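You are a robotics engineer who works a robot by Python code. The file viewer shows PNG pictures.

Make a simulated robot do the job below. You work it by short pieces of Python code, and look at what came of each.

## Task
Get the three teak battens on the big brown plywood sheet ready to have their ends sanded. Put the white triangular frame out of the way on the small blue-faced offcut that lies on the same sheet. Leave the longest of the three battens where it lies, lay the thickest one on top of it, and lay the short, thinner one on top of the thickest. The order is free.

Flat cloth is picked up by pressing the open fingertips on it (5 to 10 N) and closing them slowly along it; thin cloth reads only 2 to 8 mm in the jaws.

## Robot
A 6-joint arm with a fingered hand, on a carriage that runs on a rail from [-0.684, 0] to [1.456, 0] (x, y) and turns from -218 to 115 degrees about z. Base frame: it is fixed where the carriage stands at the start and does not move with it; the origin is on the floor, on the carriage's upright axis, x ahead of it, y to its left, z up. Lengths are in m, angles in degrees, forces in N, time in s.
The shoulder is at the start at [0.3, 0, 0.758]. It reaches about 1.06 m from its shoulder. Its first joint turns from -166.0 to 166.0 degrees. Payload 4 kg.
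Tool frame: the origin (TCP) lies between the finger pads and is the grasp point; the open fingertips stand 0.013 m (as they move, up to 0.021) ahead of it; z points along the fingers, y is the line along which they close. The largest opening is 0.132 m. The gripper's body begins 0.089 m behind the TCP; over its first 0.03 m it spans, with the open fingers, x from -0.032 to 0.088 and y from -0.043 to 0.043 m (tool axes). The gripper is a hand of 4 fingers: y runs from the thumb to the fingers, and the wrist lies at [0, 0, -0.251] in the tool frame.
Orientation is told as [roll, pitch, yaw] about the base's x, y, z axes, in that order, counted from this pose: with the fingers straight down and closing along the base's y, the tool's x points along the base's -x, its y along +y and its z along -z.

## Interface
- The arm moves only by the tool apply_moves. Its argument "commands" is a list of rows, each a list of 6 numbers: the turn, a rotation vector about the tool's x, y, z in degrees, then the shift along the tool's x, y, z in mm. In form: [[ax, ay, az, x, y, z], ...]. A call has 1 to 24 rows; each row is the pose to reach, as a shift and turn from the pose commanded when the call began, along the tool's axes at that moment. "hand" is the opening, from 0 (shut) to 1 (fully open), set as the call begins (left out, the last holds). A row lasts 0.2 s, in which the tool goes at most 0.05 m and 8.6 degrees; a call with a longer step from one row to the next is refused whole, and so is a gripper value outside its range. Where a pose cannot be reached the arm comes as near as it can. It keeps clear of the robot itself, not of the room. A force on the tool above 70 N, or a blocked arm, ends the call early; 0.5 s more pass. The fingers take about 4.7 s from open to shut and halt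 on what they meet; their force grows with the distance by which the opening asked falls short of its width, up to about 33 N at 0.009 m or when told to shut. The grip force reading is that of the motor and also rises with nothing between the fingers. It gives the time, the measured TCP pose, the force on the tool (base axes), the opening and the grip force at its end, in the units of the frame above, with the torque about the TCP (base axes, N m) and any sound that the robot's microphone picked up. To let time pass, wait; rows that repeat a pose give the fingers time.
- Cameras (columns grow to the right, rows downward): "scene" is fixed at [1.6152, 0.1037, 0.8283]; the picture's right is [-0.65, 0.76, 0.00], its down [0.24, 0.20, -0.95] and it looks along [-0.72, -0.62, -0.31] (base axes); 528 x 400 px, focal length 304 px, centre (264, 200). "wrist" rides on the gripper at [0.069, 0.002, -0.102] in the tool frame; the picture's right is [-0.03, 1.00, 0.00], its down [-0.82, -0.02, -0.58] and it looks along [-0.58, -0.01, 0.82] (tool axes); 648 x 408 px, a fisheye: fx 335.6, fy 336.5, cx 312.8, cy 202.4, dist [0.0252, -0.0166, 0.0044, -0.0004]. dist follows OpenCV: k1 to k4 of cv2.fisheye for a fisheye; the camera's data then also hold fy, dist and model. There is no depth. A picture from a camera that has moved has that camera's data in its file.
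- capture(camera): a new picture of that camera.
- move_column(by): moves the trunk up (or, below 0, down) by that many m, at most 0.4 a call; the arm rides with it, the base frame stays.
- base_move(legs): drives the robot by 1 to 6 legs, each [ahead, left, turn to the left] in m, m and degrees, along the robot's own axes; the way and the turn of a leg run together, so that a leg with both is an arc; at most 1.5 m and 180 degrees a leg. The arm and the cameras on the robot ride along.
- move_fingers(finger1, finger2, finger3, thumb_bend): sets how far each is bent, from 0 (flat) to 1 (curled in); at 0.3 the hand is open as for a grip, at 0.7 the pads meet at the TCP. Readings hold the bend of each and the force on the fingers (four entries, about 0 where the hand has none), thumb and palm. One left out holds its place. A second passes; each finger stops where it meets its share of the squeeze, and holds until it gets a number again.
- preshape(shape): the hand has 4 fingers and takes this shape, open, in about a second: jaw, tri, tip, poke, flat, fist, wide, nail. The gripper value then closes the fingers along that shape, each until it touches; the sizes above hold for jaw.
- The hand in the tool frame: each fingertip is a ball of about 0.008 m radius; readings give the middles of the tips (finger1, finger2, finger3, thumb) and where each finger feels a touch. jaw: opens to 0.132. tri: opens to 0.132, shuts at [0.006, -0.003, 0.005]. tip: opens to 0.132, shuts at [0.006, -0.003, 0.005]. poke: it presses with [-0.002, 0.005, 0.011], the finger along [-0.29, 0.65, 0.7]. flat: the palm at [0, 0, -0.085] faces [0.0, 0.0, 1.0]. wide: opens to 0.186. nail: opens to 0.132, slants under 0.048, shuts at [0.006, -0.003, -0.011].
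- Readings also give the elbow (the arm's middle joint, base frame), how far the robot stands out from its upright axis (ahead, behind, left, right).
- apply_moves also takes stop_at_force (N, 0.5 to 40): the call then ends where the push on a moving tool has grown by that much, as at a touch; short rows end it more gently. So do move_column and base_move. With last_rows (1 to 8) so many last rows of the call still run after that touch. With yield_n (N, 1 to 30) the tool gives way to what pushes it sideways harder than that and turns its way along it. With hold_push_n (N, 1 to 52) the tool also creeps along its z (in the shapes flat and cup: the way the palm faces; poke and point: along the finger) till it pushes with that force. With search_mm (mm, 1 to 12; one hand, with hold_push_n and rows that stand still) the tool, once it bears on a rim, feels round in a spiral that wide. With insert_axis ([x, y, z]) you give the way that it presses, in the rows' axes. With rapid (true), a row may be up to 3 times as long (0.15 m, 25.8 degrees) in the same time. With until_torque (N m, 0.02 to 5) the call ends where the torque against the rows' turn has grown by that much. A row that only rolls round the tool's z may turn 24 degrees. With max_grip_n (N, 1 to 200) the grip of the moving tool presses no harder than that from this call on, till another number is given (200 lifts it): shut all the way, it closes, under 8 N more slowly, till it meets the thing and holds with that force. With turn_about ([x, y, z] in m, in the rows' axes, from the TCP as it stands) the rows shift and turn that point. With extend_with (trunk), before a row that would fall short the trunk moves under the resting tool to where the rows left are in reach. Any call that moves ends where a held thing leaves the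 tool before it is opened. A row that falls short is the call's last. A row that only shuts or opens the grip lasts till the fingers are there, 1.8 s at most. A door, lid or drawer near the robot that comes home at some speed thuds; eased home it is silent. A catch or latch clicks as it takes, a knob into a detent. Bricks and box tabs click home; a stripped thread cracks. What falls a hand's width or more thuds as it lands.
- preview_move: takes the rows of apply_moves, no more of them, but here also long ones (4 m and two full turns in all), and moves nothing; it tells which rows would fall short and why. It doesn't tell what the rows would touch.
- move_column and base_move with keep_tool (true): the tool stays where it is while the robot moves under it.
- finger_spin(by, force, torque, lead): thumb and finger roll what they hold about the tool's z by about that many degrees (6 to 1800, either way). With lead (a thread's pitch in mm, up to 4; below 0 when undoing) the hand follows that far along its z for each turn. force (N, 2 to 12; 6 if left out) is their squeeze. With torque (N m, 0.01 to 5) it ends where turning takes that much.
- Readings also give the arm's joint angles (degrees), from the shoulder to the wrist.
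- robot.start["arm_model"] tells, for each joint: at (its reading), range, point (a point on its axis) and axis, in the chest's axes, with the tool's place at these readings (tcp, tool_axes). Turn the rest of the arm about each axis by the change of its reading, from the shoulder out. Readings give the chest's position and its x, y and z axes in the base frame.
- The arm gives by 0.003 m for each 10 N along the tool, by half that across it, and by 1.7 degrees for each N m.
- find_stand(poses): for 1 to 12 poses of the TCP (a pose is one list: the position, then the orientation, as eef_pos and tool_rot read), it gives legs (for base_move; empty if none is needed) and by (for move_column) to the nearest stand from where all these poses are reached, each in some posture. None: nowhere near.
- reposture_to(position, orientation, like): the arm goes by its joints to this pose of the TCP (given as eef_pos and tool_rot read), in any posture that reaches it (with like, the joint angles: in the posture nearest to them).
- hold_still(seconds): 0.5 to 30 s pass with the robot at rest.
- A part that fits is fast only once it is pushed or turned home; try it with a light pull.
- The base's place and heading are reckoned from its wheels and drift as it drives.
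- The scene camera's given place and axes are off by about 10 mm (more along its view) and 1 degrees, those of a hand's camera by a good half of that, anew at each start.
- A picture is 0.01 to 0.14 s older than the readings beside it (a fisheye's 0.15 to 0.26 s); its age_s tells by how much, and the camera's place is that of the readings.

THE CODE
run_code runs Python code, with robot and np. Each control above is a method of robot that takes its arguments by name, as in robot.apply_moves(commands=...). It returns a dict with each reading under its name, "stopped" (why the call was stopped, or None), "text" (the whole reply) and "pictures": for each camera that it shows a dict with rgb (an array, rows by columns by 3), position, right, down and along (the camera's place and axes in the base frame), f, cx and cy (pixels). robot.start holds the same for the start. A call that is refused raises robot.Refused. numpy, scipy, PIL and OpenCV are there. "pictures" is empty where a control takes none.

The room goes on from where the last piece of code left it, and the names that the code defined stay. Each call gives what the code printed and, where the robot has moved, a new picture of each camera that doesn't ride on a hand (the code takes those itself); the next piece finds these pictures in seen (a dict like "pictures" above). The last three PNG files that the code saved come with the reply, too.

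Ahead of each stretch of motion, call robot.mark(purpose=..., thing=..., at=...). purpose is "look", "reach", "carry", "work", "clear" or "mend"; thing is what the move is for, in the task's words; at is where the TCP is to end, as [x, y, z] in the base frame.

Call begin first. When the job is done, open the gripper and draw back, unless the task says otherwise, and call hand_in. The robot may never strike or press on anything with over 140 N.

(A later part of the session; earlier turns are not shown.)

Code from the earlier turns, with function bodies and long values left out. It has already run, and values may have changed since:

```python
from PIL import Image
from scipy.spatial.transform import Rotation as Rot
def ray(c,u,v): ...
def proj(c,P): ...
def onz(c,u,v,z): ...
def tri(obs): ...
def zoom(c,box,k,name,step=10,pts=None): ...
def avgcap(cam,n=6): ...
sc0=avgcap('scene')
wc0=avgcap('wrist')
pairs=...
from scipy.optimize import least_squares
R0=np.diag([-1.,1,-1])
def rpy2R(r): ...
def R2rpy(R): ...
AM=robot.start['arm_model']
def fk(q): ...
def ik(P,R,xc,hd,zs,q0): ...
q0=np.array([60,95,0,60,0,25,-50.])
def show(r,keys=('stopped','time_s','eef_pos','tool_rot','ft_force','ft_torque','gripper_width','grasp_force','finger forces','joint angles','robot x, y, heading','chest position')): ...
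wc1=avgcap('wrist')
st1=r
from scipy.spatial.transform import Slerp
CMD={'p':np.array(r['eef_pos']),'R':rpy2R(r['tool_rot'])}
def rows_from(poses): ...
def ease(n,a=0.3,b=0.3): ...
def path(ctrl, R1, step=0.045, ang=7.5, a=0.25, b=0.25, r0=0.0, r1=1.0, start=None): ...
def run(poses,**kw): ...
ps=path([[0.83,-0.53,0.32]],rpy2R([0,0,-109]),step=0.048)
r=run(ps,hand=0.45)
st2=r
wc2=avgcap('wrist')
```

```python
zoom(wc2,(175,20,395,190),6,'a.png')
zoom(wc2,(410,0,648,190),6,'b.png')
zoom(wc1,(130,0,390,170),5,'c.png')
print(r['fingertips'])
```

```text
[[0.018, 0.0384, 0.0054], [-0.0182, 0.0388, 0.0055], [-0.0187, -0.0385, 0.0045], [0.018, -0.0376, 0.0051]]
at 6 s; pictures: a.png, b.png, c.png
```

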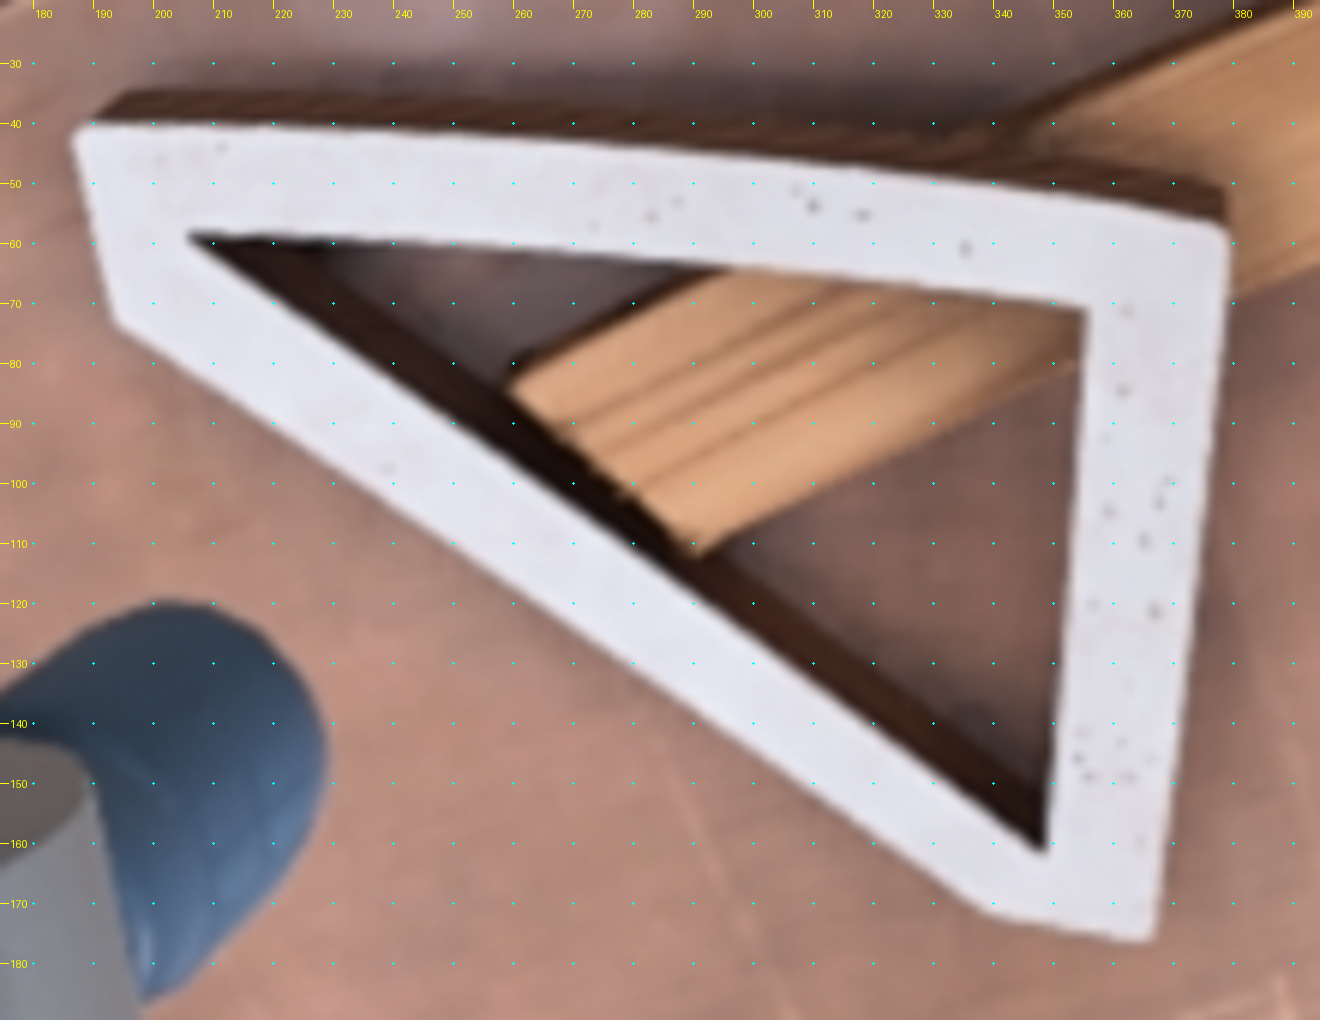

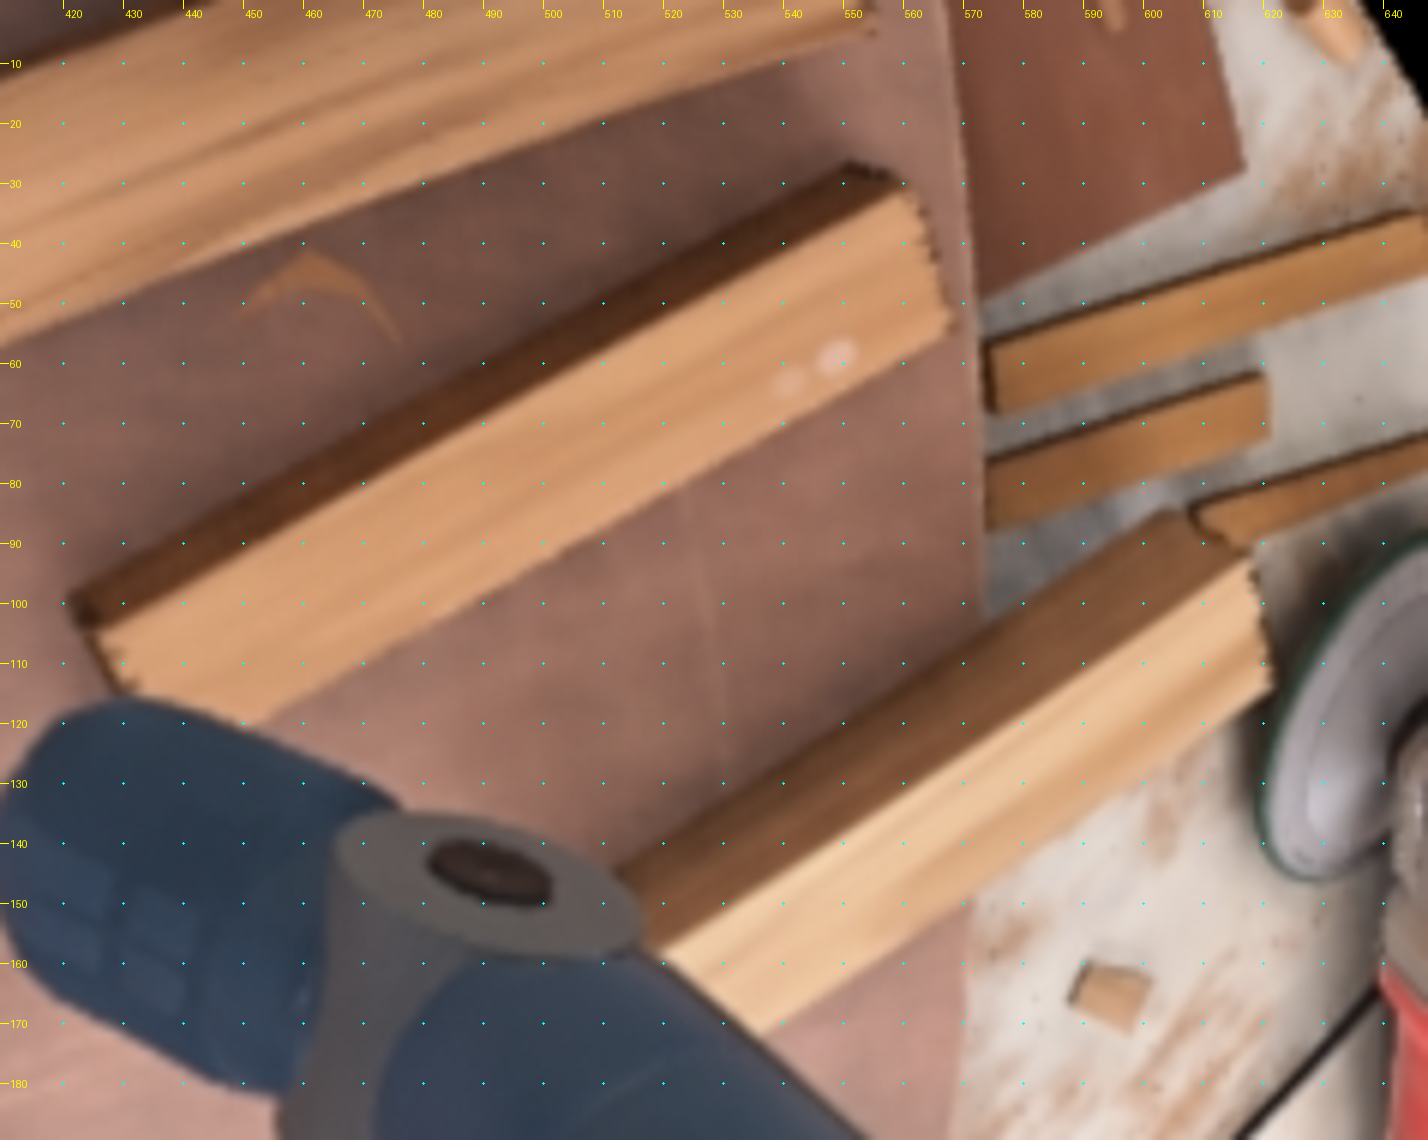

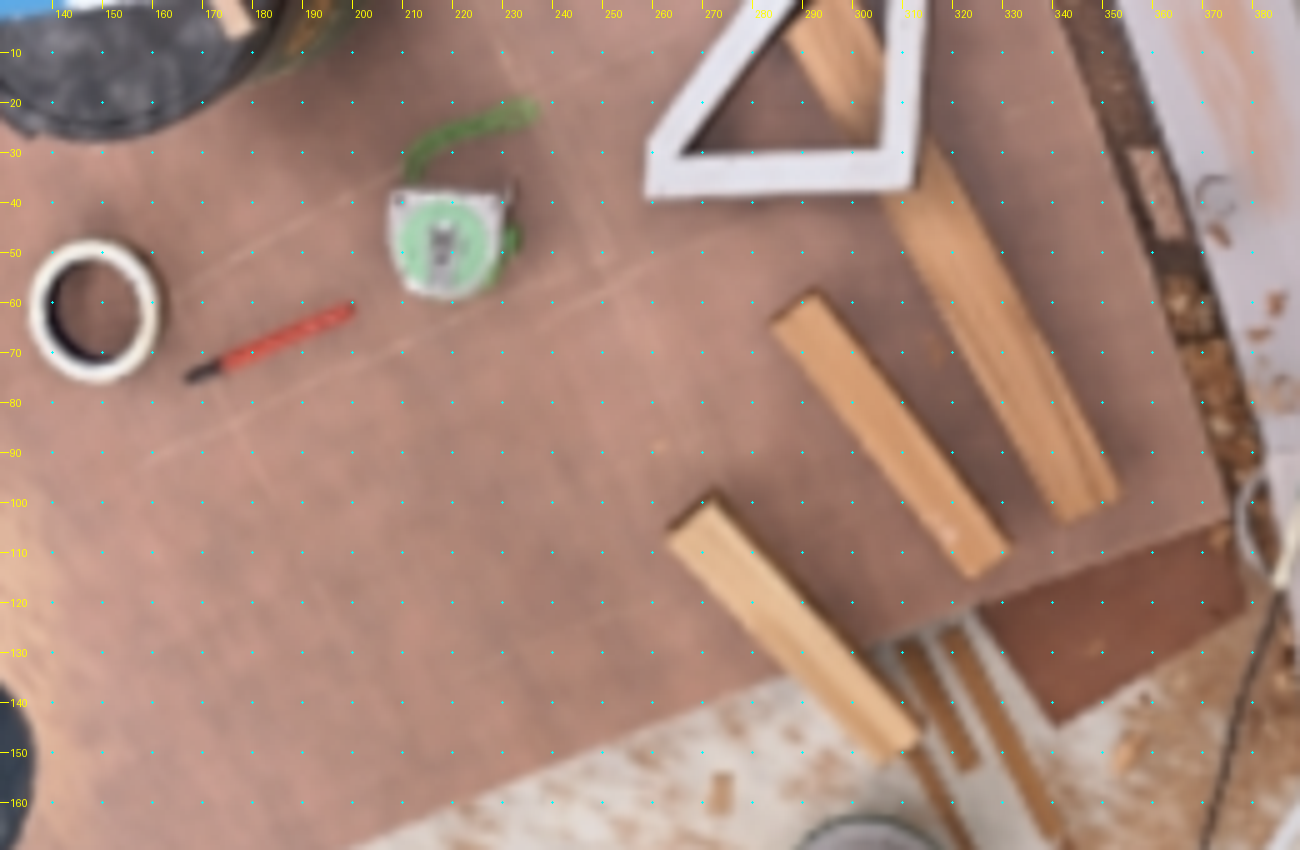

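```python
VIEWS={'s':sc0,'w0':wc0,'w1':wc1,'w2':wc2}
OBS={k:{'s':a,'w0':b} for k,(a,b) in pairs.items()}
def add(v,d):
    for k,p in d.items(): OBS.setdefault(k,{})[v]=p
add('w2',{'fr_right':(379.7,57.3),'fr_L1':(367,176.5),'fr_L2':(339,171.7),'fr_T1':(186.2,40.7),'fr_T2':(193.2,73.3),
 'fi_R':(355.7,70.8),'fi_L':(349,162.5),'fi_T':(204.3,58),'short_fr':(425,105.5),'short_nr':(561,30.3),'short_nl':(568,54.5),
 'thick_nr':(617.5,92),'thick_nl':(621.7,114),'long_nl':(555.5,4.3),'long_fl':(290,112.5),'long_fr':(259,84),'spot':(549,59),'brown':(617,28),'chip':(595,166),
 'pen_r':(386,270.5),'pen_k':(394,315),'tape':(361.8,335.3)})
add('w1',{'fr_right':(312.5,37.5),'fr_L1':(258.2,39.3),'fr_L2':(258.7,28.3),'fi_R':(305.7,29.3),'fi_L':(264.7,30.8),'short_fr':(292.5,58.2),'short_fl':(284,64.7),'short_nr':(331.7,109.5),'short_nl':(323.8,115.7),
 'thick_nr':(313.8,146.5),'thick_nl':(306,153),'thick_fl':(263,106.8),'thick_fr':(271.5,99.7),'long_nl':(342,104.8),'long_nr':(354,99.5),'spot':(319.2,106.5),'brown':(341,145),'chip':(274.2,158.3),
 'pen_r':(200.3,61.5),'pen_k':(166.3,75.3),'tape':(148.3,61.7)})
add('w0',{'fi_R':(233,77),'fi_L':(198,65.7),'fi_T':(252,25.5),'long_fl':(223,49.5),'long_fr':(236,41.3),'brown':(241.5,182.5),'chip':(181,175),'pen_r':(138.5,73.3),'pen_k':(107,75.7),'tape':(94,58.5)})
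add('s',{'fi_R':(259,297.5),'spot':(201,332),'tape':(202,252),'brown':(160,378.5)})
FT={'w2':[(np.array([0.018,-0.0377,0.005]),None)]}
def corr(c,x):
    B=np.array([c['right'],c['down'],c['along']]).T
    U,_,Vt=np.linalg.svd(B);B=U@Vt
    B2=B@Rot.from_rotvec(np.radians(x[3:6])).as_matrix()
    d=dict(c);d['position']=np.array(c['position'])+B@x[:3]/1000;d['right'],d['down'],d['along']=B2.T;return d
SIG={'w0':(2,.15),'w1':(1,.1)}
def bundle(extra=None):
    names=[k for k in OBS if len(OBS[k])>1];wv=[v for v in VIEWS if v!='s']
    P0=np.array([tri([(VIEWS[v],*p) for v,p in OBS[k].items()])[0] for k in names])
    def cams(x):
        C={'s':corr(sc0,x[:6])}
        for i,v in enumerate(wv): C[v]=corr(corr(VIEWS[v],x[6:12]),x[12+6*i:18+6*i])
        return C
    n0=12+6*len(wv)
    def f(x):
        C=cams(x);P=dict(zip(names,x[n0:].reshape(-1,3)/1000));res=[x[:3]/[10,10,15],x[3:6]/1,x[6:9]/5,x[9:12]/.6]
        for i,v in enumerate(wv):
            a,b=SIG.get(v,(.8,.1));res+=[x[12+6*i:15+6*i]/a,x[15+6*i:18+6*i]/b]
        for k in names:
            for v,p in OBS[k].items(): res.append((proj(C[v],P[k])-p)/.5)
        if extra: res.append(np.array(extra(P,C,x)))
        return np.concatenate(res)
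    s=least_squares(f,np.r_[np.zeros(n0),P0.ravel()*1000],loss='soft_l1')
    sd=np.sqrt(np.diag(np.linalg.inv(s.jac.T@s.jac)))
    print('scene',s.x[:6],'wrist',s.x[6:12],'+-',sd[6:12],'rms',np.sqrt(np.mean(s.fun**2)))
    C=cams(s.x);P=dict(zip(names,s.x[n0:].reshape(-1,3)/1000))
    for i,k in enumerate(names): print(k,P[k],sd[n0+3*i:n0+3*i+3].round(1),{v:float(np.linalg.norm(proj(C[v],P[k])-p).round(1)) for v,p in OBS[k].items()})
    return C,P,s.x
def flat(P,C,x):
    o=[]
    for g in (['long_nl','long_nr','long_fl','long_fr'],['short_nl','short_nr','short_fl','short_fr','spot'],['thick_nl','thick_nr','thick_fl','thick_fr']):
        z=np.array([P[k][2] for k in g]);o+=list((z-z.mean())/.0005)
    return o
C,P,X=bundle(flat)
zoom(wc2,(150,100,480,290),4,'a.png',pts=None)
```

```text
scene [-0.5306  2.127  -9.8277 -0.8407  0.7184  0.3212] wrist [-0.4086  1.2738  0.5837 -0.3619 -0.0705 -0.3731] +- [2.7607 3.4952 4.3437 0.2107 0.29   0.4035] rms 0.5814867925673252
fr_right [ 0.8901 -0.5456  0.0836] [2.4 2.5 5.7] {'s': 0.1, 'w0': 0.4, 'w2': 0.1, 'w1': 0.6}
fr_L1 [ 0.8379 -0.6991  0.0467] [2.8 3.1 6. ] {'s': 0.6, 'w0': 0.4, 'w2': 0.3, 'w1': 0.2}
fr_L2 [ 0.8055 -0.6839  0.0408] [2.7 3.1 6. ] {'s': 0.2, 'w0': 0.4, 'w2': 0.4, 'w1': 0.6}
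fr_T1 [ 0.7015 -0.4575  0.0513] [2.3 2.4 5.7] {'s': 0.2, 'w0': 0.1, 'w2': 0.1}
fr_T2 [ 0.6868 -0.4961  0.0402] [2.3 2.5 5.8] {'s': 0.1, 'w0': 0.3, 'w2': 0.1}
long_nl [ 1.131  -0.5369  0.0502] [3.3 3.5 5.6] {'s': 0.5, 'w0': 0.5, 'w2': 0.2, 'w1': 0.5}
long_nr [ 1.1267 -0.4928  0.0505] [3.2 3.5 5.6] {'s': 0.5, 'w0': 0.3, 'w1': 0.2}
short_nl [ 1.1455 -0.6053  0.0488] [3.4 3.6 5.5] {'s': 0.3, 'w0': 0.3, 'w2': 0.3, 'w1': 0.6}
short_nr [ 1.136  -0.5716  0.0489] [3.2 3.5 5.5] {'s': 0.2, 'w0': 0.3, 'w2': 0.1, 'w1': 0.2}
short_fl [ 0.9421 -0.658   0.0488] [3.1 3.1 5.5] {'s': 0.8, 'w0': 0.8, 'w1': 0.1}
short_fr [ 0.9318 -0.6254  0.0489] [2.7 2.8 5.5] {'s': 0.1, 'w0': 0.6, 'w2': 0.2, 'w1': 0.4}
thick_nl [ 1.2491 -0.7091  0.0596] [4.1 4.4 5.8] {'s': 0.2, 'w0': 0.2, 'w2': 0.2, 'w1': 0.6}
thick_nr [ 1.236  -0.6718  0.0594] [3.9 4.3 5.8] {'s': 0.3, 'w0': 0.4, 'w2': 0.4, 'w1': 0.4}
thick_fl [ 1.0438 -0.7746  0.0595] [3.9 3.7 5.8] {'s': 0.2, 'w0': 0.4, 'w1': 0.6}
thick_fr [ 1.0305 -0.7381  0.0594] [3.5 3.5 5.8] {'s': 0.2, 'w0': 0.2, 'w1': 0.1}
fi_R [ 0.863  -0.5537  0.0766] [2.4 2.5 5.7] {'w2': 0.1, 'w1': 0.6, 'w0': 0.1, 's': 0.0}
fi_L [ 0.822  -0.671   0.0479] [2.7 3.2 6.5] {'w2': 0.1, 'w1': 0.3, 'w0': 0.3}
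fi_T [ 0.7108 -0.4851  0.0482] [2.4 2.4 6.3] {'w2': 0.1, 'w0': 0.4}
long_fl [ 0.7772 -0.5826  0.0504] [2.3 2.6 5.6] {'w2': 0.1, 'w0': 0.2}
long_fr [ 0.7569 -0.5379  0.0503] [2.3 2.5 5.6] {'w2': 0.2, 'w0': 0.6}
spot [ 1.1116 -0.6061  0.049 ] [3.3 3.4 5.5] {'w2': 0.2, 'w1': 0.1, 's': 0.6}
brown [ 1.2886 -0.5913  0.0083] [4.1 4.6 6.2] {'w2': 0.6, 'w1': 0.6, 'w0': 0.5, 's': 0.8}
chip [ 1.2496 -0.8353  0.0075] [5.8 5.7 7.7] {'w2': 0.2, 'w1': 0.5, 'w0': 0.1}
pen_r [ 0.8232 -0.904   0.0293] [4.  4.7 6.7] {'w2': 0.3, 'w1': 0.5, 'w0': 0.6}
pen_k [ 0.8122 -1.0329  0.0356] [4.8 5.7 7. ] {'w2': 0.2, 'w1': 0.5, 'w0': 0.5}
tape [ 0.7382 -1.0617  0.0482] [5.  5.2 6.7] {'w2': 0.2, 'w1': 0.3, 'w0': 0.2, 's': 0.3}
at 6 s; pictures: a.png
```

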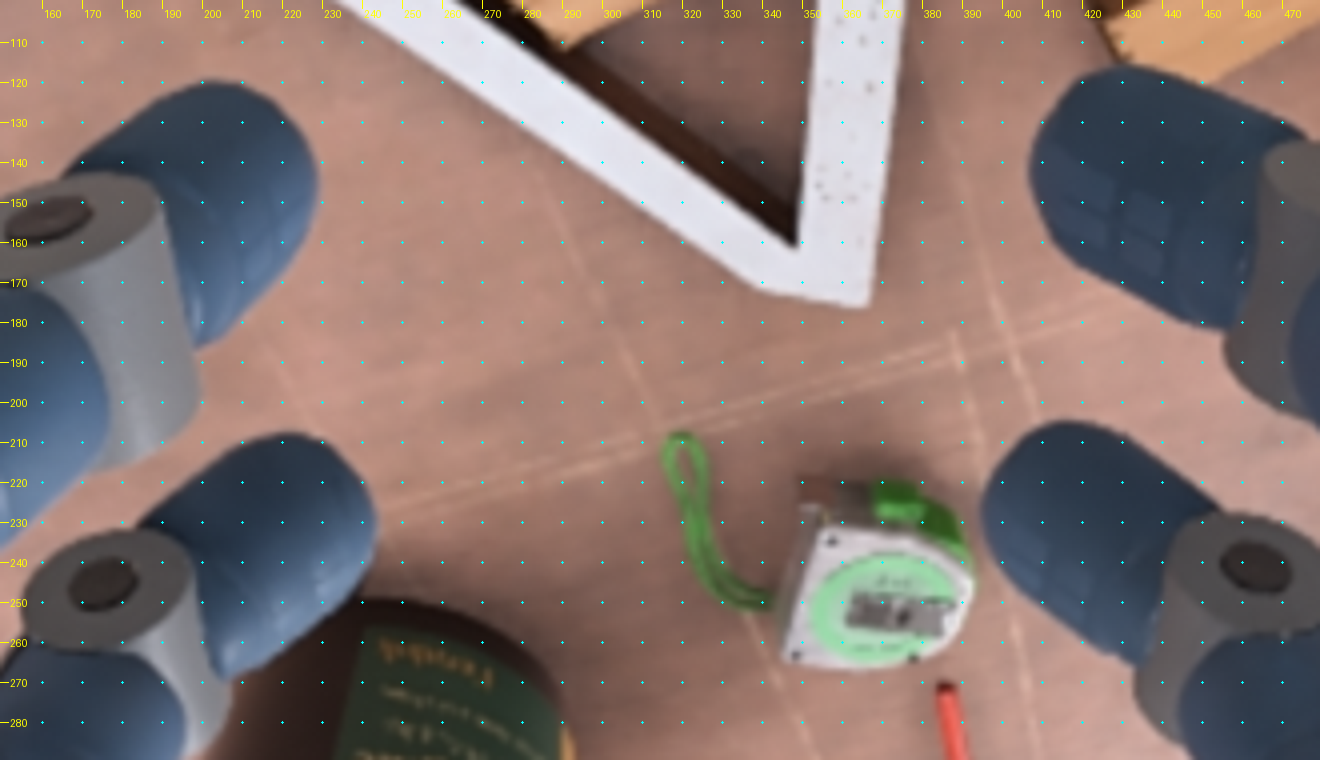

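```python
from scipy.ndimage import map_coordinates, gaussian_filter
def edgepts(c,cen,r,a0,a1):
    im=c['rgb'].astype(float)[:,:,0];out=[]
    for a in np.radians(np.linspace(a0,a1,9)):
        t=np.arange(r-7,r+7,.1);u=cen[0]+t*np.cos(a);v=cen[1]-t*np.sin(a)
        g=np.gradient(gaussian_filter(map_coordinates(im,[v,u],order=3),4));i=np.argmax(g);out.append((u[i],v[i]))
    return out
BALL=[]
for v,st,hw,L in [('w2',st2,0.0377,[((.018,-1),(203.5,144.7),25,-15,105),((-.018,-1),(219.5,229.2),22,-15,105),((.018,1),(431.5,141.2),25,80,200),((-.018,1),(416.3,226.3),22,75,195)]),
                  ('w1',st1,0.074,[((.018,-1),(114,152),23,0,120),((-.018,-1),(142,231),21,0,130),((.018,1),(523,145.5),23,60,180),((-.018,1),(498,226),21,50,180)])]:
    for (x,sy),cen,rr,a0,a1 in L:
        BALL.append((v,np.array(st['eef_pos'])+rpy2R(st['tool_rot'])@np.array([x,sy*hw,.005]),edgepts(VIEWS[v],cen,rr,a0,a1)))
def camray(c,u,v):
    o,d=ray(c,u,v);return np.linalg.solve(np.array([c['right'],c['down'],c['along']]).T,d)
BALLR=[(v,Pb,np.array([camray(VIEWS[v],*e) for e in E])) for v,Pb,E in BALL]
def ballres(xw):
    o=[]
    for v,Pb,D in BALLR:
        c=corr(VIEWS[v],xw);d=D@np.array([c['right'],c['down'],c['along']])
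        o+=list(np.linalg.norm(np.cross(Pb-c['position'],d),axis=1)*1000)
    return np.array(o)
s=least_squares(lambda x:np.r_[(ballres(x[:6])-x[6])/.3,x[:3]/5,x[3:6]/.6],np.r_[np.zeros(6),8],loss='soft_l1');print(s.x,np.std(s.fun[:-6])*.3)
def ex2(P,C,x):
    b=ballres(x[6:12]);return flat(P,C,x)+list((b-np.median(b))/.4)
C,P,X=bundle(ex2)
```

```text
[ 0.6313  1.277  10.1866  0.3945 -1.1749 -0.4068  8.4574] 0.8231945445962449
scene [-2.5376  2.7614 -0.3181 -1.1344  0.807   0.2243] wrist [-1.3614  0.379  10.2342 -0.0363 -0.3823 -0.2871] +- [0.4391 0.3672 0.3892 0.1344 0.1681 0.1028] rms 1.1986219586742146
fr_right [ 0.8868 -0.5481  0.0757] [1.3 1.6 3.2] {'s': 0.1, 'w0': 0.4, 'w2': 0.2, 'w1': 0.6}
fr_L1 [ 0.834  -0.7014  0.0373] [1.6 2.2 3.3] {'s': 0.6, 'w0': 0.3, 'w2': 0.3, 'w1': 0.2}
fr_L2 [ 0.8016 -0.6861  0.0314] [1.8 2.2 3.5] {'s': 0.2, 'w0': 0.5, 'w2': 0.5, 'w1': 0.6}
fr_T1 [ 0.6989 -0.4593  0.0438] [1.9 1.4 3.1] {'s': 0.2, 'w0': 0.0, 'w2': 0.1}
fr_T2 [ 0.684  -0.4977  0.0324] [2.  1.5 3.3] {'s': 0.1, 'w0': 0.4, 'w2': 0.1}
long_nl [ 1.1269 -0.5403  0.0422] [2.  2.1 2.7] {'s': 0.6, 'w0': 0.6, 'w2': 0.2, 'w1': 0.5}
long_nr [ 1.1226 -0.4962  0.0424] [2.1 2.3 2.7] {'s': 0.5, 'w0': 0.3, 'w1': 0.3}
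short_nl [ 1.1412 -0.6086  0.0403] [2.  2.2 2.5] {'s': 0.3, 'w0': 0.3, 'w2': 0.3, 'w1': 0.6}
short_nr [ 1.1319 -0.575   0.0404] [1.9 2.1 2.5] {'s': 0.3, 'w0': 0.2, 'w2': 0.1, 'w1': 0.2}
short_fl [ 0.9383 -0.6606  0.0402] [2.1 2.1 2.5] {'s': 0.8, 'w0': 0.9, 'w1': 0.1}
short_fr [ 0.928  -0.6278  0.0404] [1.5 1.8 2.5] {'s': 0.1, 'w0': 0.6, 'w2': 0.2, 'w1': 0.4}
thick_nl [ 1.2443 -0.7128  0.0502] [2.3 2.7 2.8] {'s': 0.3, 'w0': 0.3, 'w2': 0.2, 'w1': 0.7}
thick_nr [ 1.2314 -0.6756  0.05  ] [2.3 2.6 2.8] {'s': 0.3, 'w0': 0.5, 'w2': 0.4, 'w1': 0.4}
thick_fl [ 1.0394 -0.7776  0.0501] [2.3 2.4 2.8] {'s': 0.2, 'w0': 0.3, 'w1': 0.6}
thick_fr [ 1.0263 -0.7411  0.05  ] [2.  2.3 2.8] {'s': 0.1, 'w0': 0.2, 'w1': 0.0}
fi_R [ 0.8597 -0.556   0.0686] [1.3 1.6 3.2] {'w2': 0.1, 'w1': 0.5, 'w0': 0.2, 's': 0.1}
fi_L [ 0.8182 -0.6732  0.0385] [1.6 2.4 4.3] {'w2': 0.1, 'w1': 0.3, 'w0': 0.4}
fi_T [ 0.708  -0.4868  0.0406] [2.  1.5 4. ] {'w2': 0.1, 'w0': 0.3}
long_fl [ 0.774  -0.5844  0.0423] [1.6 1.6 2.7] {'w2': 0.1, 'w0': 0.2}
long_fr [ 0.7539 -0.5398  0.0423] [1.7 1.5 2.8] {'w2': 0.2, 'w0': 0.5}
spot [ 1.1074 -0.6093  0.0405] [1.9 2.1 2.5] {'w2': 0.2, 'w1': 0.2, 's': 0.6}
brown [ 1.284  -0.5952 -0.0005] [2.8 2.8 3.4] {'w2': 0.6, 'w1': 0.6, 'w0': 0.3, 's': 0.8}
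chip [ 1.2446 -0.839  -0.0031] [3.5 3.8 5. ] {'w2': 0.1, 'w1': 0.5, 'w0': 0.2}
pen_r [ 0.8183 -0.9074  0.0175] [2.3 3.4 4. ] {'w2': 0.4, 'w1': 0.5, 'w0': 0.6}
pen_k [ 0.8068 -1.0373  0.0228] [2.6 4.  4.1] {'w2': 0.1, 'w1': 0.5, 'w0': 0.4}
tape [ 0.7324 -1.0663  0.0352] [2.7 3.3 3.7] {'w2': 0.3, 'w1': 0.3, 'w0': 0.4, 's': 0.3}
at 6 s; pictures: none, as the robot has not moved
```

```python
def ex3(P,C,x):
    return flat(P,C,x)+[(x[6]+1.2)/1.,(x[7]-.5)/2.5,(x[8]-8)/4.,(x[11]+.33)/.15,(P['chip'][2]-.002)/.002,(P['brown'][2]-.005)/.003]
import io,contextlib
with contextlib.redirect_stdout(io.StringIO()): C,P,X=bundle(ex3)
print(X[:12])
FK=['fr_right','fr_L1','fr_L2','fr_T2','fr_T1','fi_R','fi_L','fi_T']
def frame_pose(P):
    A=np.array([P[k] for k in FK]);m=A.mean(0);n=np.linalg.svd(A-m)[2][2];n*=np.sign(n[2])
    e=(P['fr_right']-P['fr_L1'])+(P['fi_R']-P['fi_L']);e-=n*(e@n);e/=np.linalg.norm(e)
    R=np.array([e,np.cross(-n,e),-n]).T
    o=P['fr_right']-n*((P['fr_right']-m)@n)
    return o,R,(A-o)@R
fo,fR,floc=frame_pose(P);print(fo,R2rpy(fR),np.degrees(np.arccos(-fR[2,2])));print(floc)
G=fo+fR@np.array([-0.085,-0.012,0.004]);print('G',G)
pre=G-fR[:,2]*0.065
print(ik(pre,fR,.284,-19.8,.757,q0),ik(G,fR,.284,-19.8,.757,q0))
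ps=path([pre-fR[:,2]*0.07,pre],fR,step=0.04)
print(len(ps),robot.preview_move(commands=rows_from(ps))['text'])
robot.mark(purpose='reach',thing='white triangular frame',at=[float(x) for x in G])
r=run(ps,hand=0.34); st3=r
wc3=avgcap('wrist'); zoom(wc3,(0,0,648,408),2,'w.png',20,pts=None)
c3=corr(wc3,X[6:12]); zoom(c3,(0,0,648,408),2,'a.png',50,pts=[[P[k] for k in FK[:5]+FK[:1]],[P[k] for k in FK[5:]+FK[5:6]]])
```

```text
[-0.44    2.9662 -5.9013 -0.9673  0.7134  0.2569 -1.0644  0.2083  4.7696
 -0.2471 -0.0966 -0.3319]
[ 0.8889 -0.5461  0.0805] [  10.3339   13.2089 -108.9768] 16.714077806191334
[[-0.     -0.      0.0006]
 [-0.1663  0.0007  0.0001]
 [-0.1639 -0.0356  0.0002]
 [-0.0285 -0.2115  0.0005]
 [ 0.0142 -0.2099 -0.0007]
 [-0.0176 -0.0232 -0.0005]
 [-0.1451 -0.0239 -0.0006]
 [-0.009  -0.1921  0.0003]]
G [ 0.8519 -0.6195  0.0551]
(array([ 50.1553,  93.694 ,   0.    ,  63.6678,  33.4238,  30.6524,
       -79.906 ]), np.float64(3.114874556612126e-05)) (array([ 48.4071, 103.4275,   0.    ,  51.5405,  31.9399,  32.2862,
       -76.2914]), np.float64(2.3676142281521822e-05))
7 every row is in reach
fingertips at the last pose, as now bent (base frame): [[0.877, -0.625, 0.123], [0.866, -0.658, 0.115], [0.796, -0.631, 0.102], [0.807, -0.598, 0.11]]
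{'stopped': None, 'time_s': 7.7, 'eef_pos': [0.8381, -0.6286, 0.1171], 'tool_rot': [10.3, 13.4, -108.7], 'ft_force': [-0.6, 0.5, 0.0], 'ft_torque': [-0.03, 0.01, 0.0], 'gripper_width': 0.0438, 'grasp_force': 0.1, 'finger forces': [0.0, 0.0, 0.0, 0.0, 0.0, 0.0], 'joint angles': [50.0, 93.9, 0.0, 63.2, 33.0, 31.0, -79.5], 'robot x, y, heading': [0.2842, -0.0016, -19.8], 'chest position': [0.5698, -0.1019, 0.7567]}
at 8 s; pictures: scene, w.png, a.png
```

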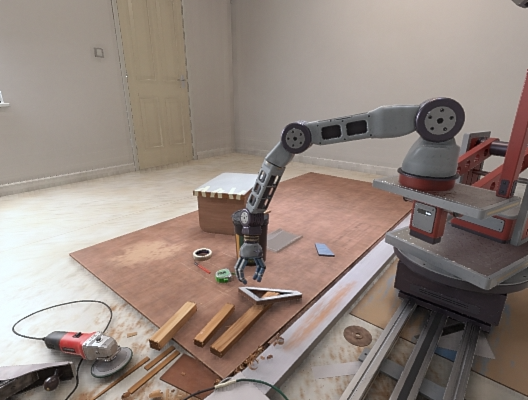

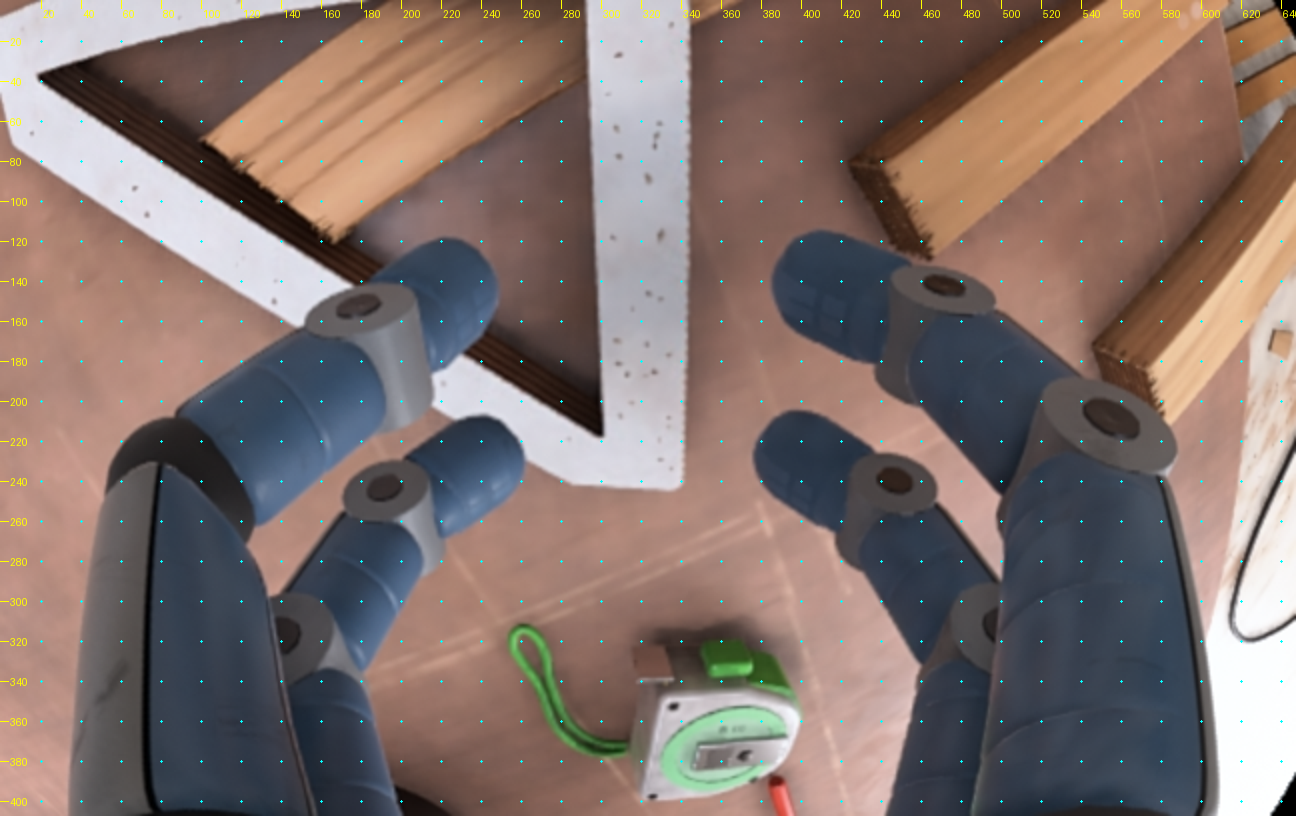

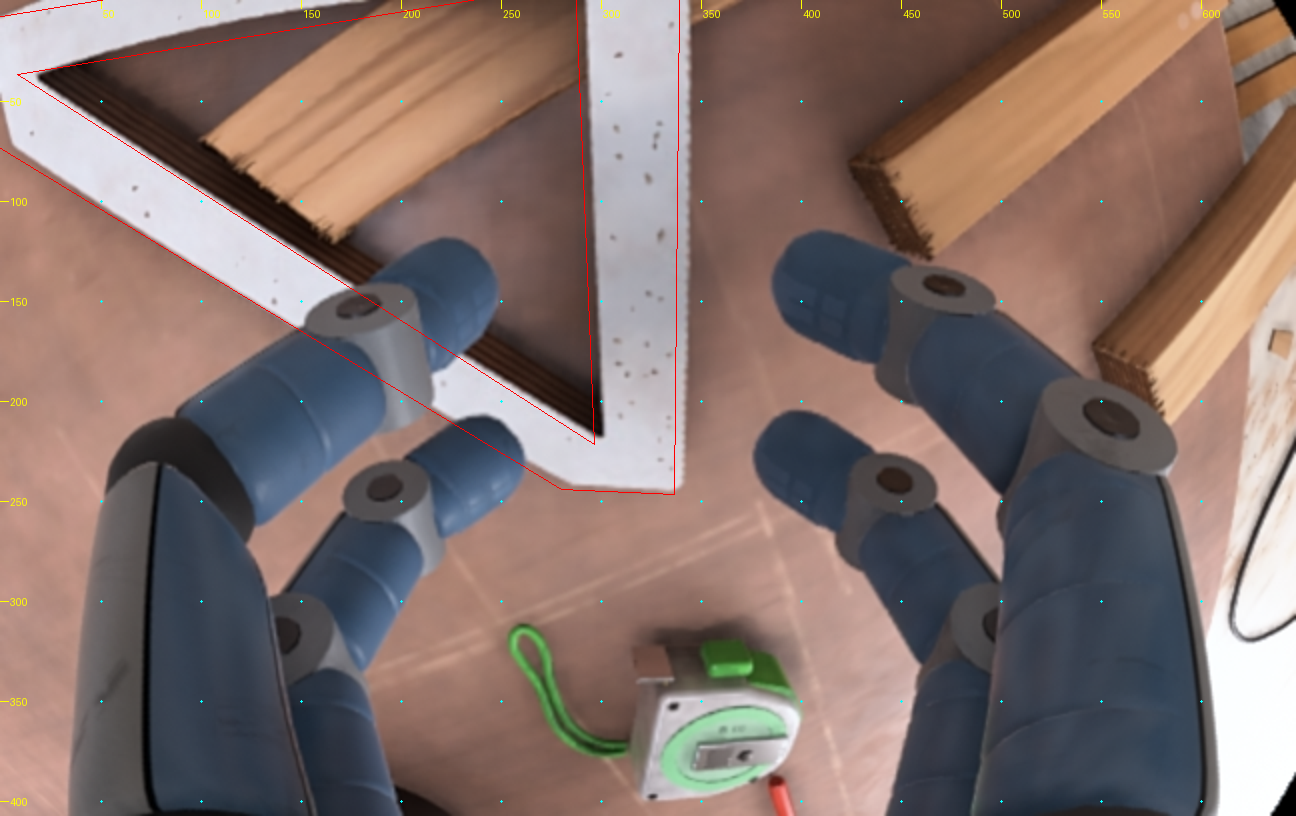

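```python
VIEWS['w3']=wc3
add('w3',{'fr_L1':(340.5,244.3),'fr_L2':(285,241),'fr_T2':(6,72.5),'fi_L':(301,218.3),'fi_T':(17.5,37),'long_fl':(166.5,121),'long_fr':(101,70.5),'short_fr':(438.5,83),'short_fl':(464.5,128.5),
 'thick_fr':(569.5,180),'thick_fl':(584,213),'spot':(598,5),'chip':(640,171),'pen_r':(387.5,388.5),'short_frb':(423,80.5),'thick_frb':(545,172.5),
 'd1':(308.7,27),'d2':(323.7,88.7),'d3':(329.7,117.3),'d4':(307.5,181.3),'d5':(312.7,186),'sc1':(335.7,352.3),'sc2':(325.7,397.5),'sc3':(376,389.5)})
add('w2',{'short_frb':(420.5,99),'d1':(361.7,84.5),'d2':(365.3,109.5),'d3':(367,121.2),'d4':(354.2,145.9),'d5':(356,148.8),'sc1':(356,234.6),'sc2':(347,263.3),'sc3':(376.2,263.8)})
C,P,X=bundle(ex3)
fo,fR,floc=frame_pose(P);print(fo,R2rpy(fR),np.degrees(np.arccos(-fR[2,2])));print(floc)
G=fo+fR@np.array([-0.085,-0.012,0.004]);print('G',G, CMD['R'].T@(G-CMD['p']), CMD['p'])
def dens(poly,n=12):
    poly=np.array(poly);return np.concatenate([np.linspace(poly[i],poly[i+1],n) for i in range(len(poly)-1)])
inn=np.array([P[k] for k in FK[5:]+FK[5:6]]);out=np.array([P[k] for k in FK[:5]+FK[:1]])
zoom(C['w3'],(0,0,360,260),4,'a.png',50,pts=[dens(inn),dens(out),dens(inn+fR[:,2]*.018)])
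zoom(C['s'],(225,275,310,315),14,'b.png',50,pts=[dens(inn),dens(out),dens(out+fR[:,2]*.018)])
```

```text
scene [ -2.1738   4.2213 -14.4206  -0.8607   0.7449   0.2896] wrist [-0.394   0.0491  2.0472 -0.402  -0.1589 -0.3387] +- [1.2443 1.8702 2.6082 0.16   0.1664 0.1373] rms 0.7624500568842522
fr_right [ 0.8909 -0.5461  0.0789] [1.6 2.  3.3] {'s': 0.1, 'w0': 0.4, 'w2': 0.1, 'w1': 0.6}
fr_L1 [ 0.8382 -0.7003  0.0423] [1.7 2.4 3.3] {'s': 0.6, 'w0': 0.3, 'w2': 0.6, 'w1': 0.0, 'w3': 0.2}
fr_L2 [ 0.8059 -0.6847  0.0361] [1.7 2.3 3.5] {'s': 0.2, 'w0': 0.5, 'w2': 0.3, 'w1': 0.7, 'w3': 0.1}
fr_T1 [ 0.7016 -0.4576  0.0467] [1.9 1.9 3.6] {'s': 0.2, 'w0': 0.1, 'w2': 0.1}
fr_T2 [ 0.6869 -0.4963  0.0353] [1.8 1.9 2.9] {'s': 0.1, 'w0': 0.3, 'w2': 0.2, 'w3': 0.1}
long_nl [ 1.1335 -0.5375  0.0447] [2.2 2.2 2.4] {'s': 0.3, 'w0': 0.5, 'w2': 0.2, 'w1': 0.5}
long_nr [ 1.1287 -0.4933  0.0448] [2.4 2.4 2.4] {'s': 0.6, 'w0': 0.3, 'w1': 0.2}
short_nl [ 1.1476 -0.6061  0.044 ] [2.2 2.2 2.2] {'s': 0.3, 'w0': 0.3, 'w2': 0.2, 'w1': 0.6}
short_nr [ 1.1381 -0.5722  0.0441] [2.1 2.2 2.2] {'s': 0.2, 'w0': 0.3, 'w2': 0.1, 'w1': 0.3}
short_fl [ 0.9421 -0.6606  0.0439] [1.8 2.  2.2] {'s': 0.9, 'w0': 0.9, 'w1': 0.6, 'w3': 0.2}
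short_fr [ 0.9323 -0.6265  0.0439] [1.7 1.9 2.2] {'s': 0.0, 'w0': 0.8, 'w2': 0.3, 'w1': 0.5, 'w3': 0.3}
thick_nl [ 1.2517 -0.7103  0.0549] [2.5 2.5 2.2] {'s': 0.2, 'w0': 0.3, 'w2': 0.3, 'w1': 0.6}
thick_nr [ 1.2385 -0.6728  0.0547] [2.4 2.5 2.2] {'s': 0.3, 'w0': 0.5, 'w2': 0.3, 'w1': 0.5}
thick_fl [ 1.0477 -0.776   0.0552] [2.4 2.4 2.3] {'s': 0.4, 'w0': 0.4, 'w1': 1.4, 'w3': 1.3}
thick_fr [ 1.0309 -0.7356  0.0543] [2.4 2.4 2.3] {'s': 1.0, 'w0': 0.9, 'w1': 1.2, 'w3': 1.1}
fi_R [ 0.8636 -0.5542  0.0719] [1.6 1.9 3.3] {'w2': 0.1, 'w1': 0.5, 'w0': 0.2, 's': 0.0}
fi_L [ 0.8224 -0.671   0.0438] [1.7 2.6 4.6] {'w2': 0.4, 'w1': 0.2, 'w0': 0.5, 'w3': 0.3}
fi_T [ 0.7109 -0.4852  0.0422] [1.8 1.9 2.9] {'w2': 0.4, 'w0': 0.4, 'w3': 0.2}
long_fl [ 0.778  -0.5837  0.0447] [1.6 1.9 2.4] {'w2': 0.7, 'w0': 0.1, 'w3': 0.2}
long_fr [ 0.7564 -0.5392  0.0446] [1.7 1.9 2.4] {'w2': 0.9, 'w0': 0.2, 'w3': 0.2}
spot [ 1.1139 -0.6071  0.0444] [2.1 2.1 2.1] {'w2': 0.4, 'w1': 0.2, 's': 0.5, 'w3': 0.8}
brown [ 1.2911 -0.5919  0.0038] [2.8 2.6 2.3] {'w2': 0.6, 'w1': 0.6, 'w0': 0.4, 's': 0.8}
chip [ 1.2522 -0.8375  0.0026] [2.9 2.8 1.9] {'w2': 0.1, 'w1': 0.5, 'w0': 0.2, 'w3': 0.2}
pen_r [ 0.8236 -0.9057  0.0245] [2.  3.3 3.1] {'w2': 0.2, 'w1': 0.4, 'w0': 0.7, 'w3': 0.1}
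pen_k [ 0.8127 -1.0346  0.0314] [2.4 4.6 4.4] {'w2': 0.3, 'w1': 0.5, 'w0': 0.5}
tape [ 0.7386 -1.0638  0.0438] [2.5 3.8 3.9] {'w2': 0.1, 'w1': 0.2, 'w0': 0.2, 's': 0.2}
short_frb [ 0.934  -0.6268  0.0192] [1.9 2.  3.1] {'w3': 0.0, 'w2': 0.0}
d1 [ 0.8652 -0.5717  0.0673] [1.6 1.8 2.7] {'w3': 0.1, 'w2': 0.3}
d2 [ 0.8613 -0.6027  0.0619] [1.6 1.9 3.1] {'w3': 0.0, 'w2': 0.0}
d3 [ 0.8591 -0.6179  0.0593] [1.6 2.  3.5] {'w3': 0.1, 'w2': 0.2}
d4 [ 0.8352 -0.6498  0.0463] [1.6 2.9 6. ] {'w3': 0.1, 'w2': 0.4}
d5 [ 0.8368 -0.6515  0.052 ] [1.6 3.  6.2] {'w3': 0.0, 'w2': 0.1}
sc1 [ 0.8011 -0.7841  0.052 ] [2.  5.5 5.2] {'w3': 0.3, 'w2': 1.2}
sc2 [ 0.7725 -0.8352  0.0535] [2.3 5.1 4.3] {'w3': 0.3, 'w2': 1.1}
sc3 [ 0.8154 -0.8497  0.056 ] [2.  5.5 4.2] {'w3': 0.3, 'w2': 0.9}
[ 0.8908 -0.5462  0.0794] [  10.4015   12.8735 -109.0998] 16.495091730490035
[[-0.      0.      0.0006]
 [-0.167   0.0007  0.0001]
 [-0.1644 -0.0355  0.0005]
 [-0.0289 -0.2125  0.0004]
 [ 0.014  -0.211  -0.0014]
 [-0.0177 -0.0233 -0.0005]
 [-0.1448 -0.024  -0.0008]
 [-0.0095 -0.1934  0.0012]]
G [ 0.8536 -0.6196  0.0546] [0.0003 0.0015 0.066 ] [ 0.8361 -0.6295  0.1174]
at 8 s; pictures: a.png, b.png
```

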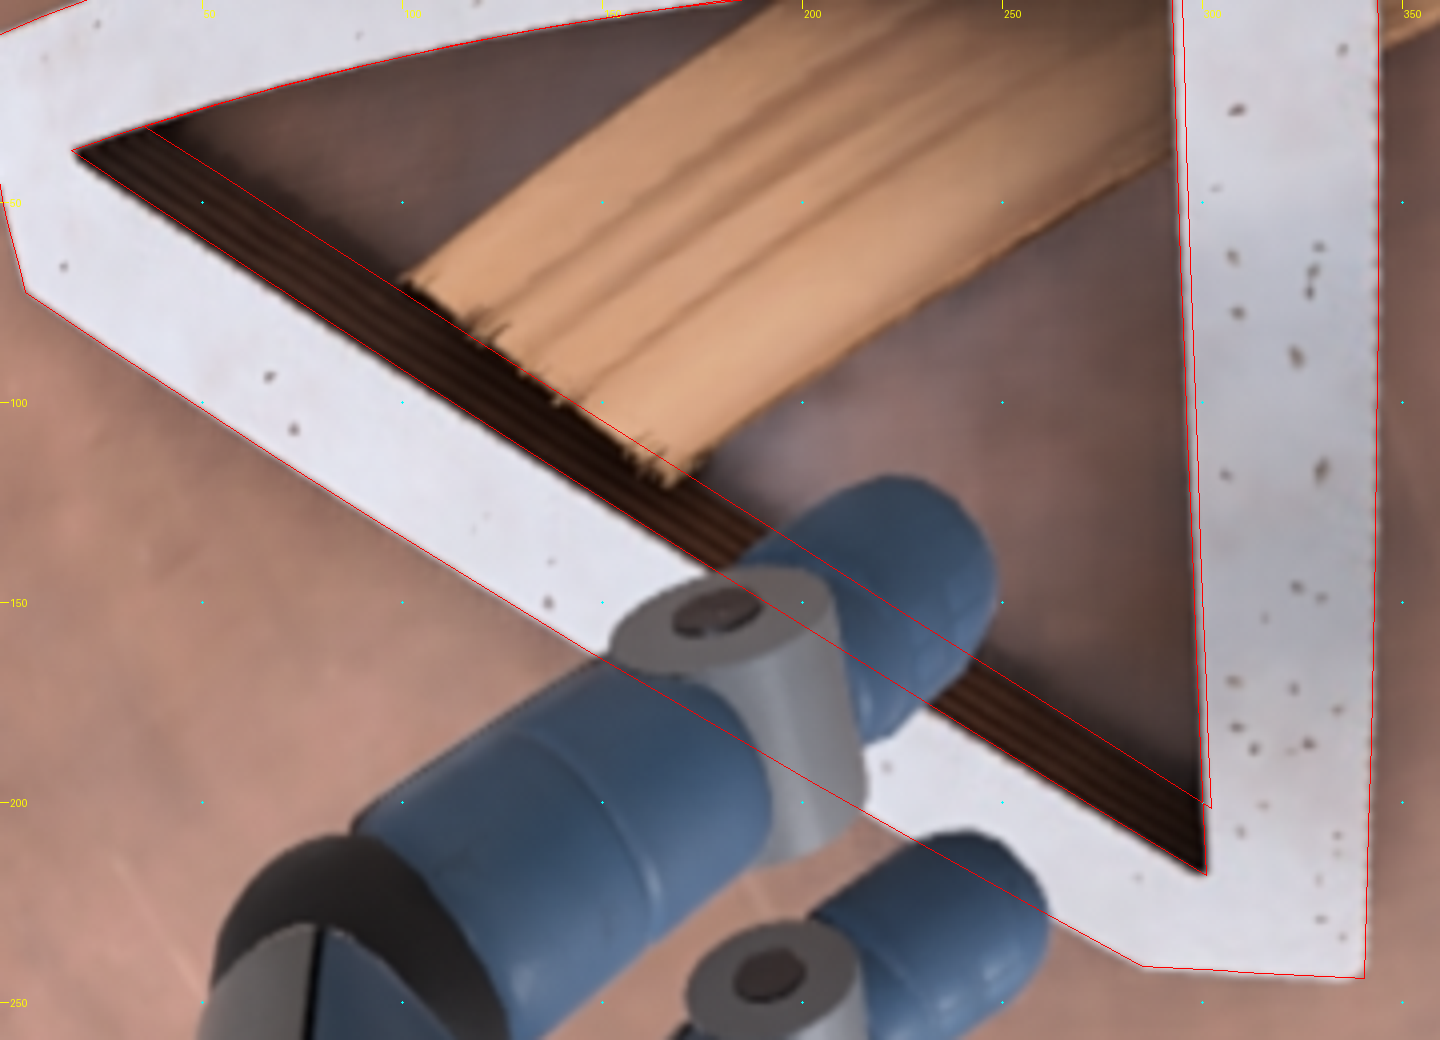

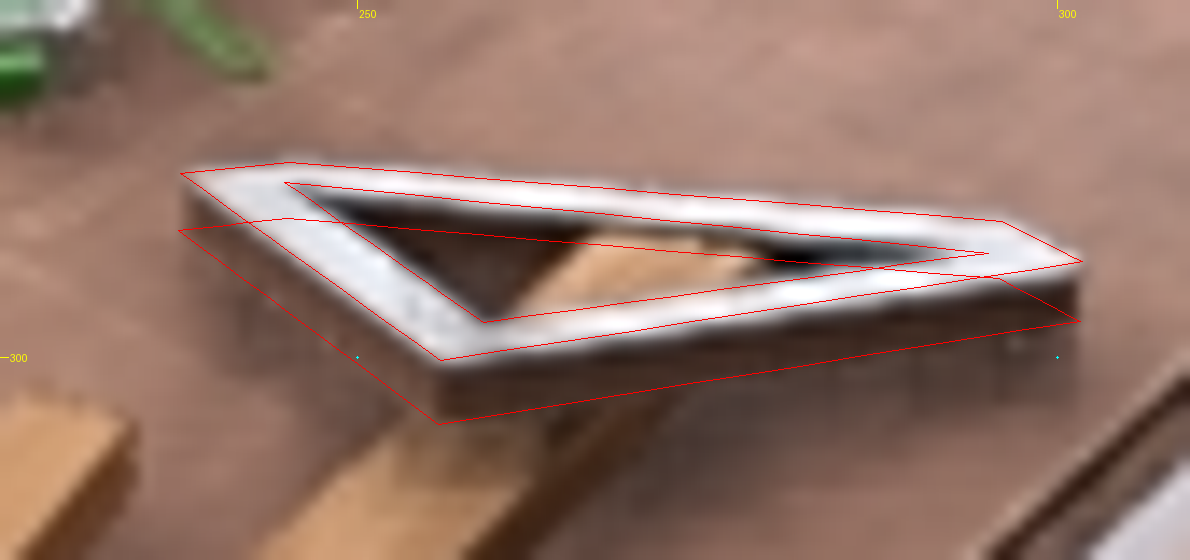

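```python
robot.mark(purpose='reach',thing='white triangular frame',at=[float(x) for x in G])
Gc=G+np.array([-0.001,-0.0004,0])+fR[:,2]*0.0005
r=run(path([Gc],fR,step=0.02,b=.5))
assert r['stopped'] is None and np.linalg.norm(r['ft_force'])<3
r=run([(Gc,fR)],hand=0.0,max_grip_n=25); st4=r
print(r['text'])
wc4=avgcap('wrist');c4=corr(wc4,X[6:12]);zoom(c4,(0,0,648,408),2,'a.png',50,pts=[dens(inn),dens(out),dens(inn+fR[:,2]*.018)])
s4=avgcap('scene');zoom(s4,(200,240,330,330),8,'b.png',50)
```

```text
{'stopped': None, 'time_s': 9.1, 'eef_pos': [0.8535, -0.6196, 0.055], 'tool_rot': [10.7, 13.0, -109.1], 'ft_force': [0.3, 0.0, 0.3], 'ft_torque': [0.0, 0.03, 0.02], 'gripper_width': 0.0438, 'grasp_force': 0.0, 'finger forces': [0.0, 0.0, 0.1, 0.0, 0.0, 0.0], 'joint angles': [48.3, 103.6, 0.0, 51.4, 32.5, 32.0, -76.5], 'robot x, y, heading': [0.2842, -0.0016, -19.8], 'chest position': [0.5698, -0.1019, 0.7567]}
{'stopped': None, 'time_s': 10.4, 'eef_pos': [0.8533, -0.6194, 0.0545], 'tool_rot': [10.7, 13.0, -109.1], 'ft_force': [0.5, -0.4, 0.9], 'ft_torque': [0.01, -0.02, 0.0], 'gripper_width': 0.0244, 'grasp_force': 24.5, 'finger forces': [22.8, 22.5, 21.9, 0.0, 23.3, 0.0], 'joint angles': [48.3, 103.6, 0.0, 51.4, 32.6, 31.9, -76.6], 'robot x, y, heading': [0.2842, -0.0016, -19.8], 'chest position': [0.5698, -0.1019, 0.7567]}
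time_s: 10.4
eef_pos: [0.8533, -0.6194, 0.0545]
tool_rot: [10.7, 13.0, -109.1]
ft_force: [0.5, -0.4, 0.9]
mean force: [-0.15, 0.31, 0.51]
ft_torque: [0.01, -0.02, 0.0]
gripper_width: 0.0244
grasp_force: 24.5
shape: jaw
bend: [0.64, 0.64, 0.62, 0.63]
finger forces: [22.8, 22.5, 21.9, 0.0, 23.3, 0.0]
fingertips: [[0.0176, 0.0182, 0.0048], [-0.018, 0.0189, 0.0044], [-0.0178, -0.0211, 0.005], [0.0184, -0.0188, 0.0052]]
touch: [[0.0178, 0.0139, 0.0057], [-0.0191, 0.0143, 0.0048], [-0.0197, -0.0162, 0.0055], [0.0179, -0.0143, 0.0045]]
joint angles: [48.3, 103.6, 0.0, 51.4, 32.6, 31.9, -76.6]
elbow: [0.7187, -0.478, 0.6184]
joints allow a turn about the tool's z of: [250.0, -90.0]
trunk travel left (down, up): [-0.073, 0.555]
robot x, y, heading: [0.2842, -0.0016, -19.8]
stands out: [1.36, 1.174, 0.598, 0.53]
chest position: [0.5698, -0.1019, 0.7567]
chest axes: [[0.9406, -0.3395, 0.0], [0.3395, 0.9406, 0.0], [0.0, 0.0, 1.0]]
at 10 s; pictures: scene, a.png, b.png
```

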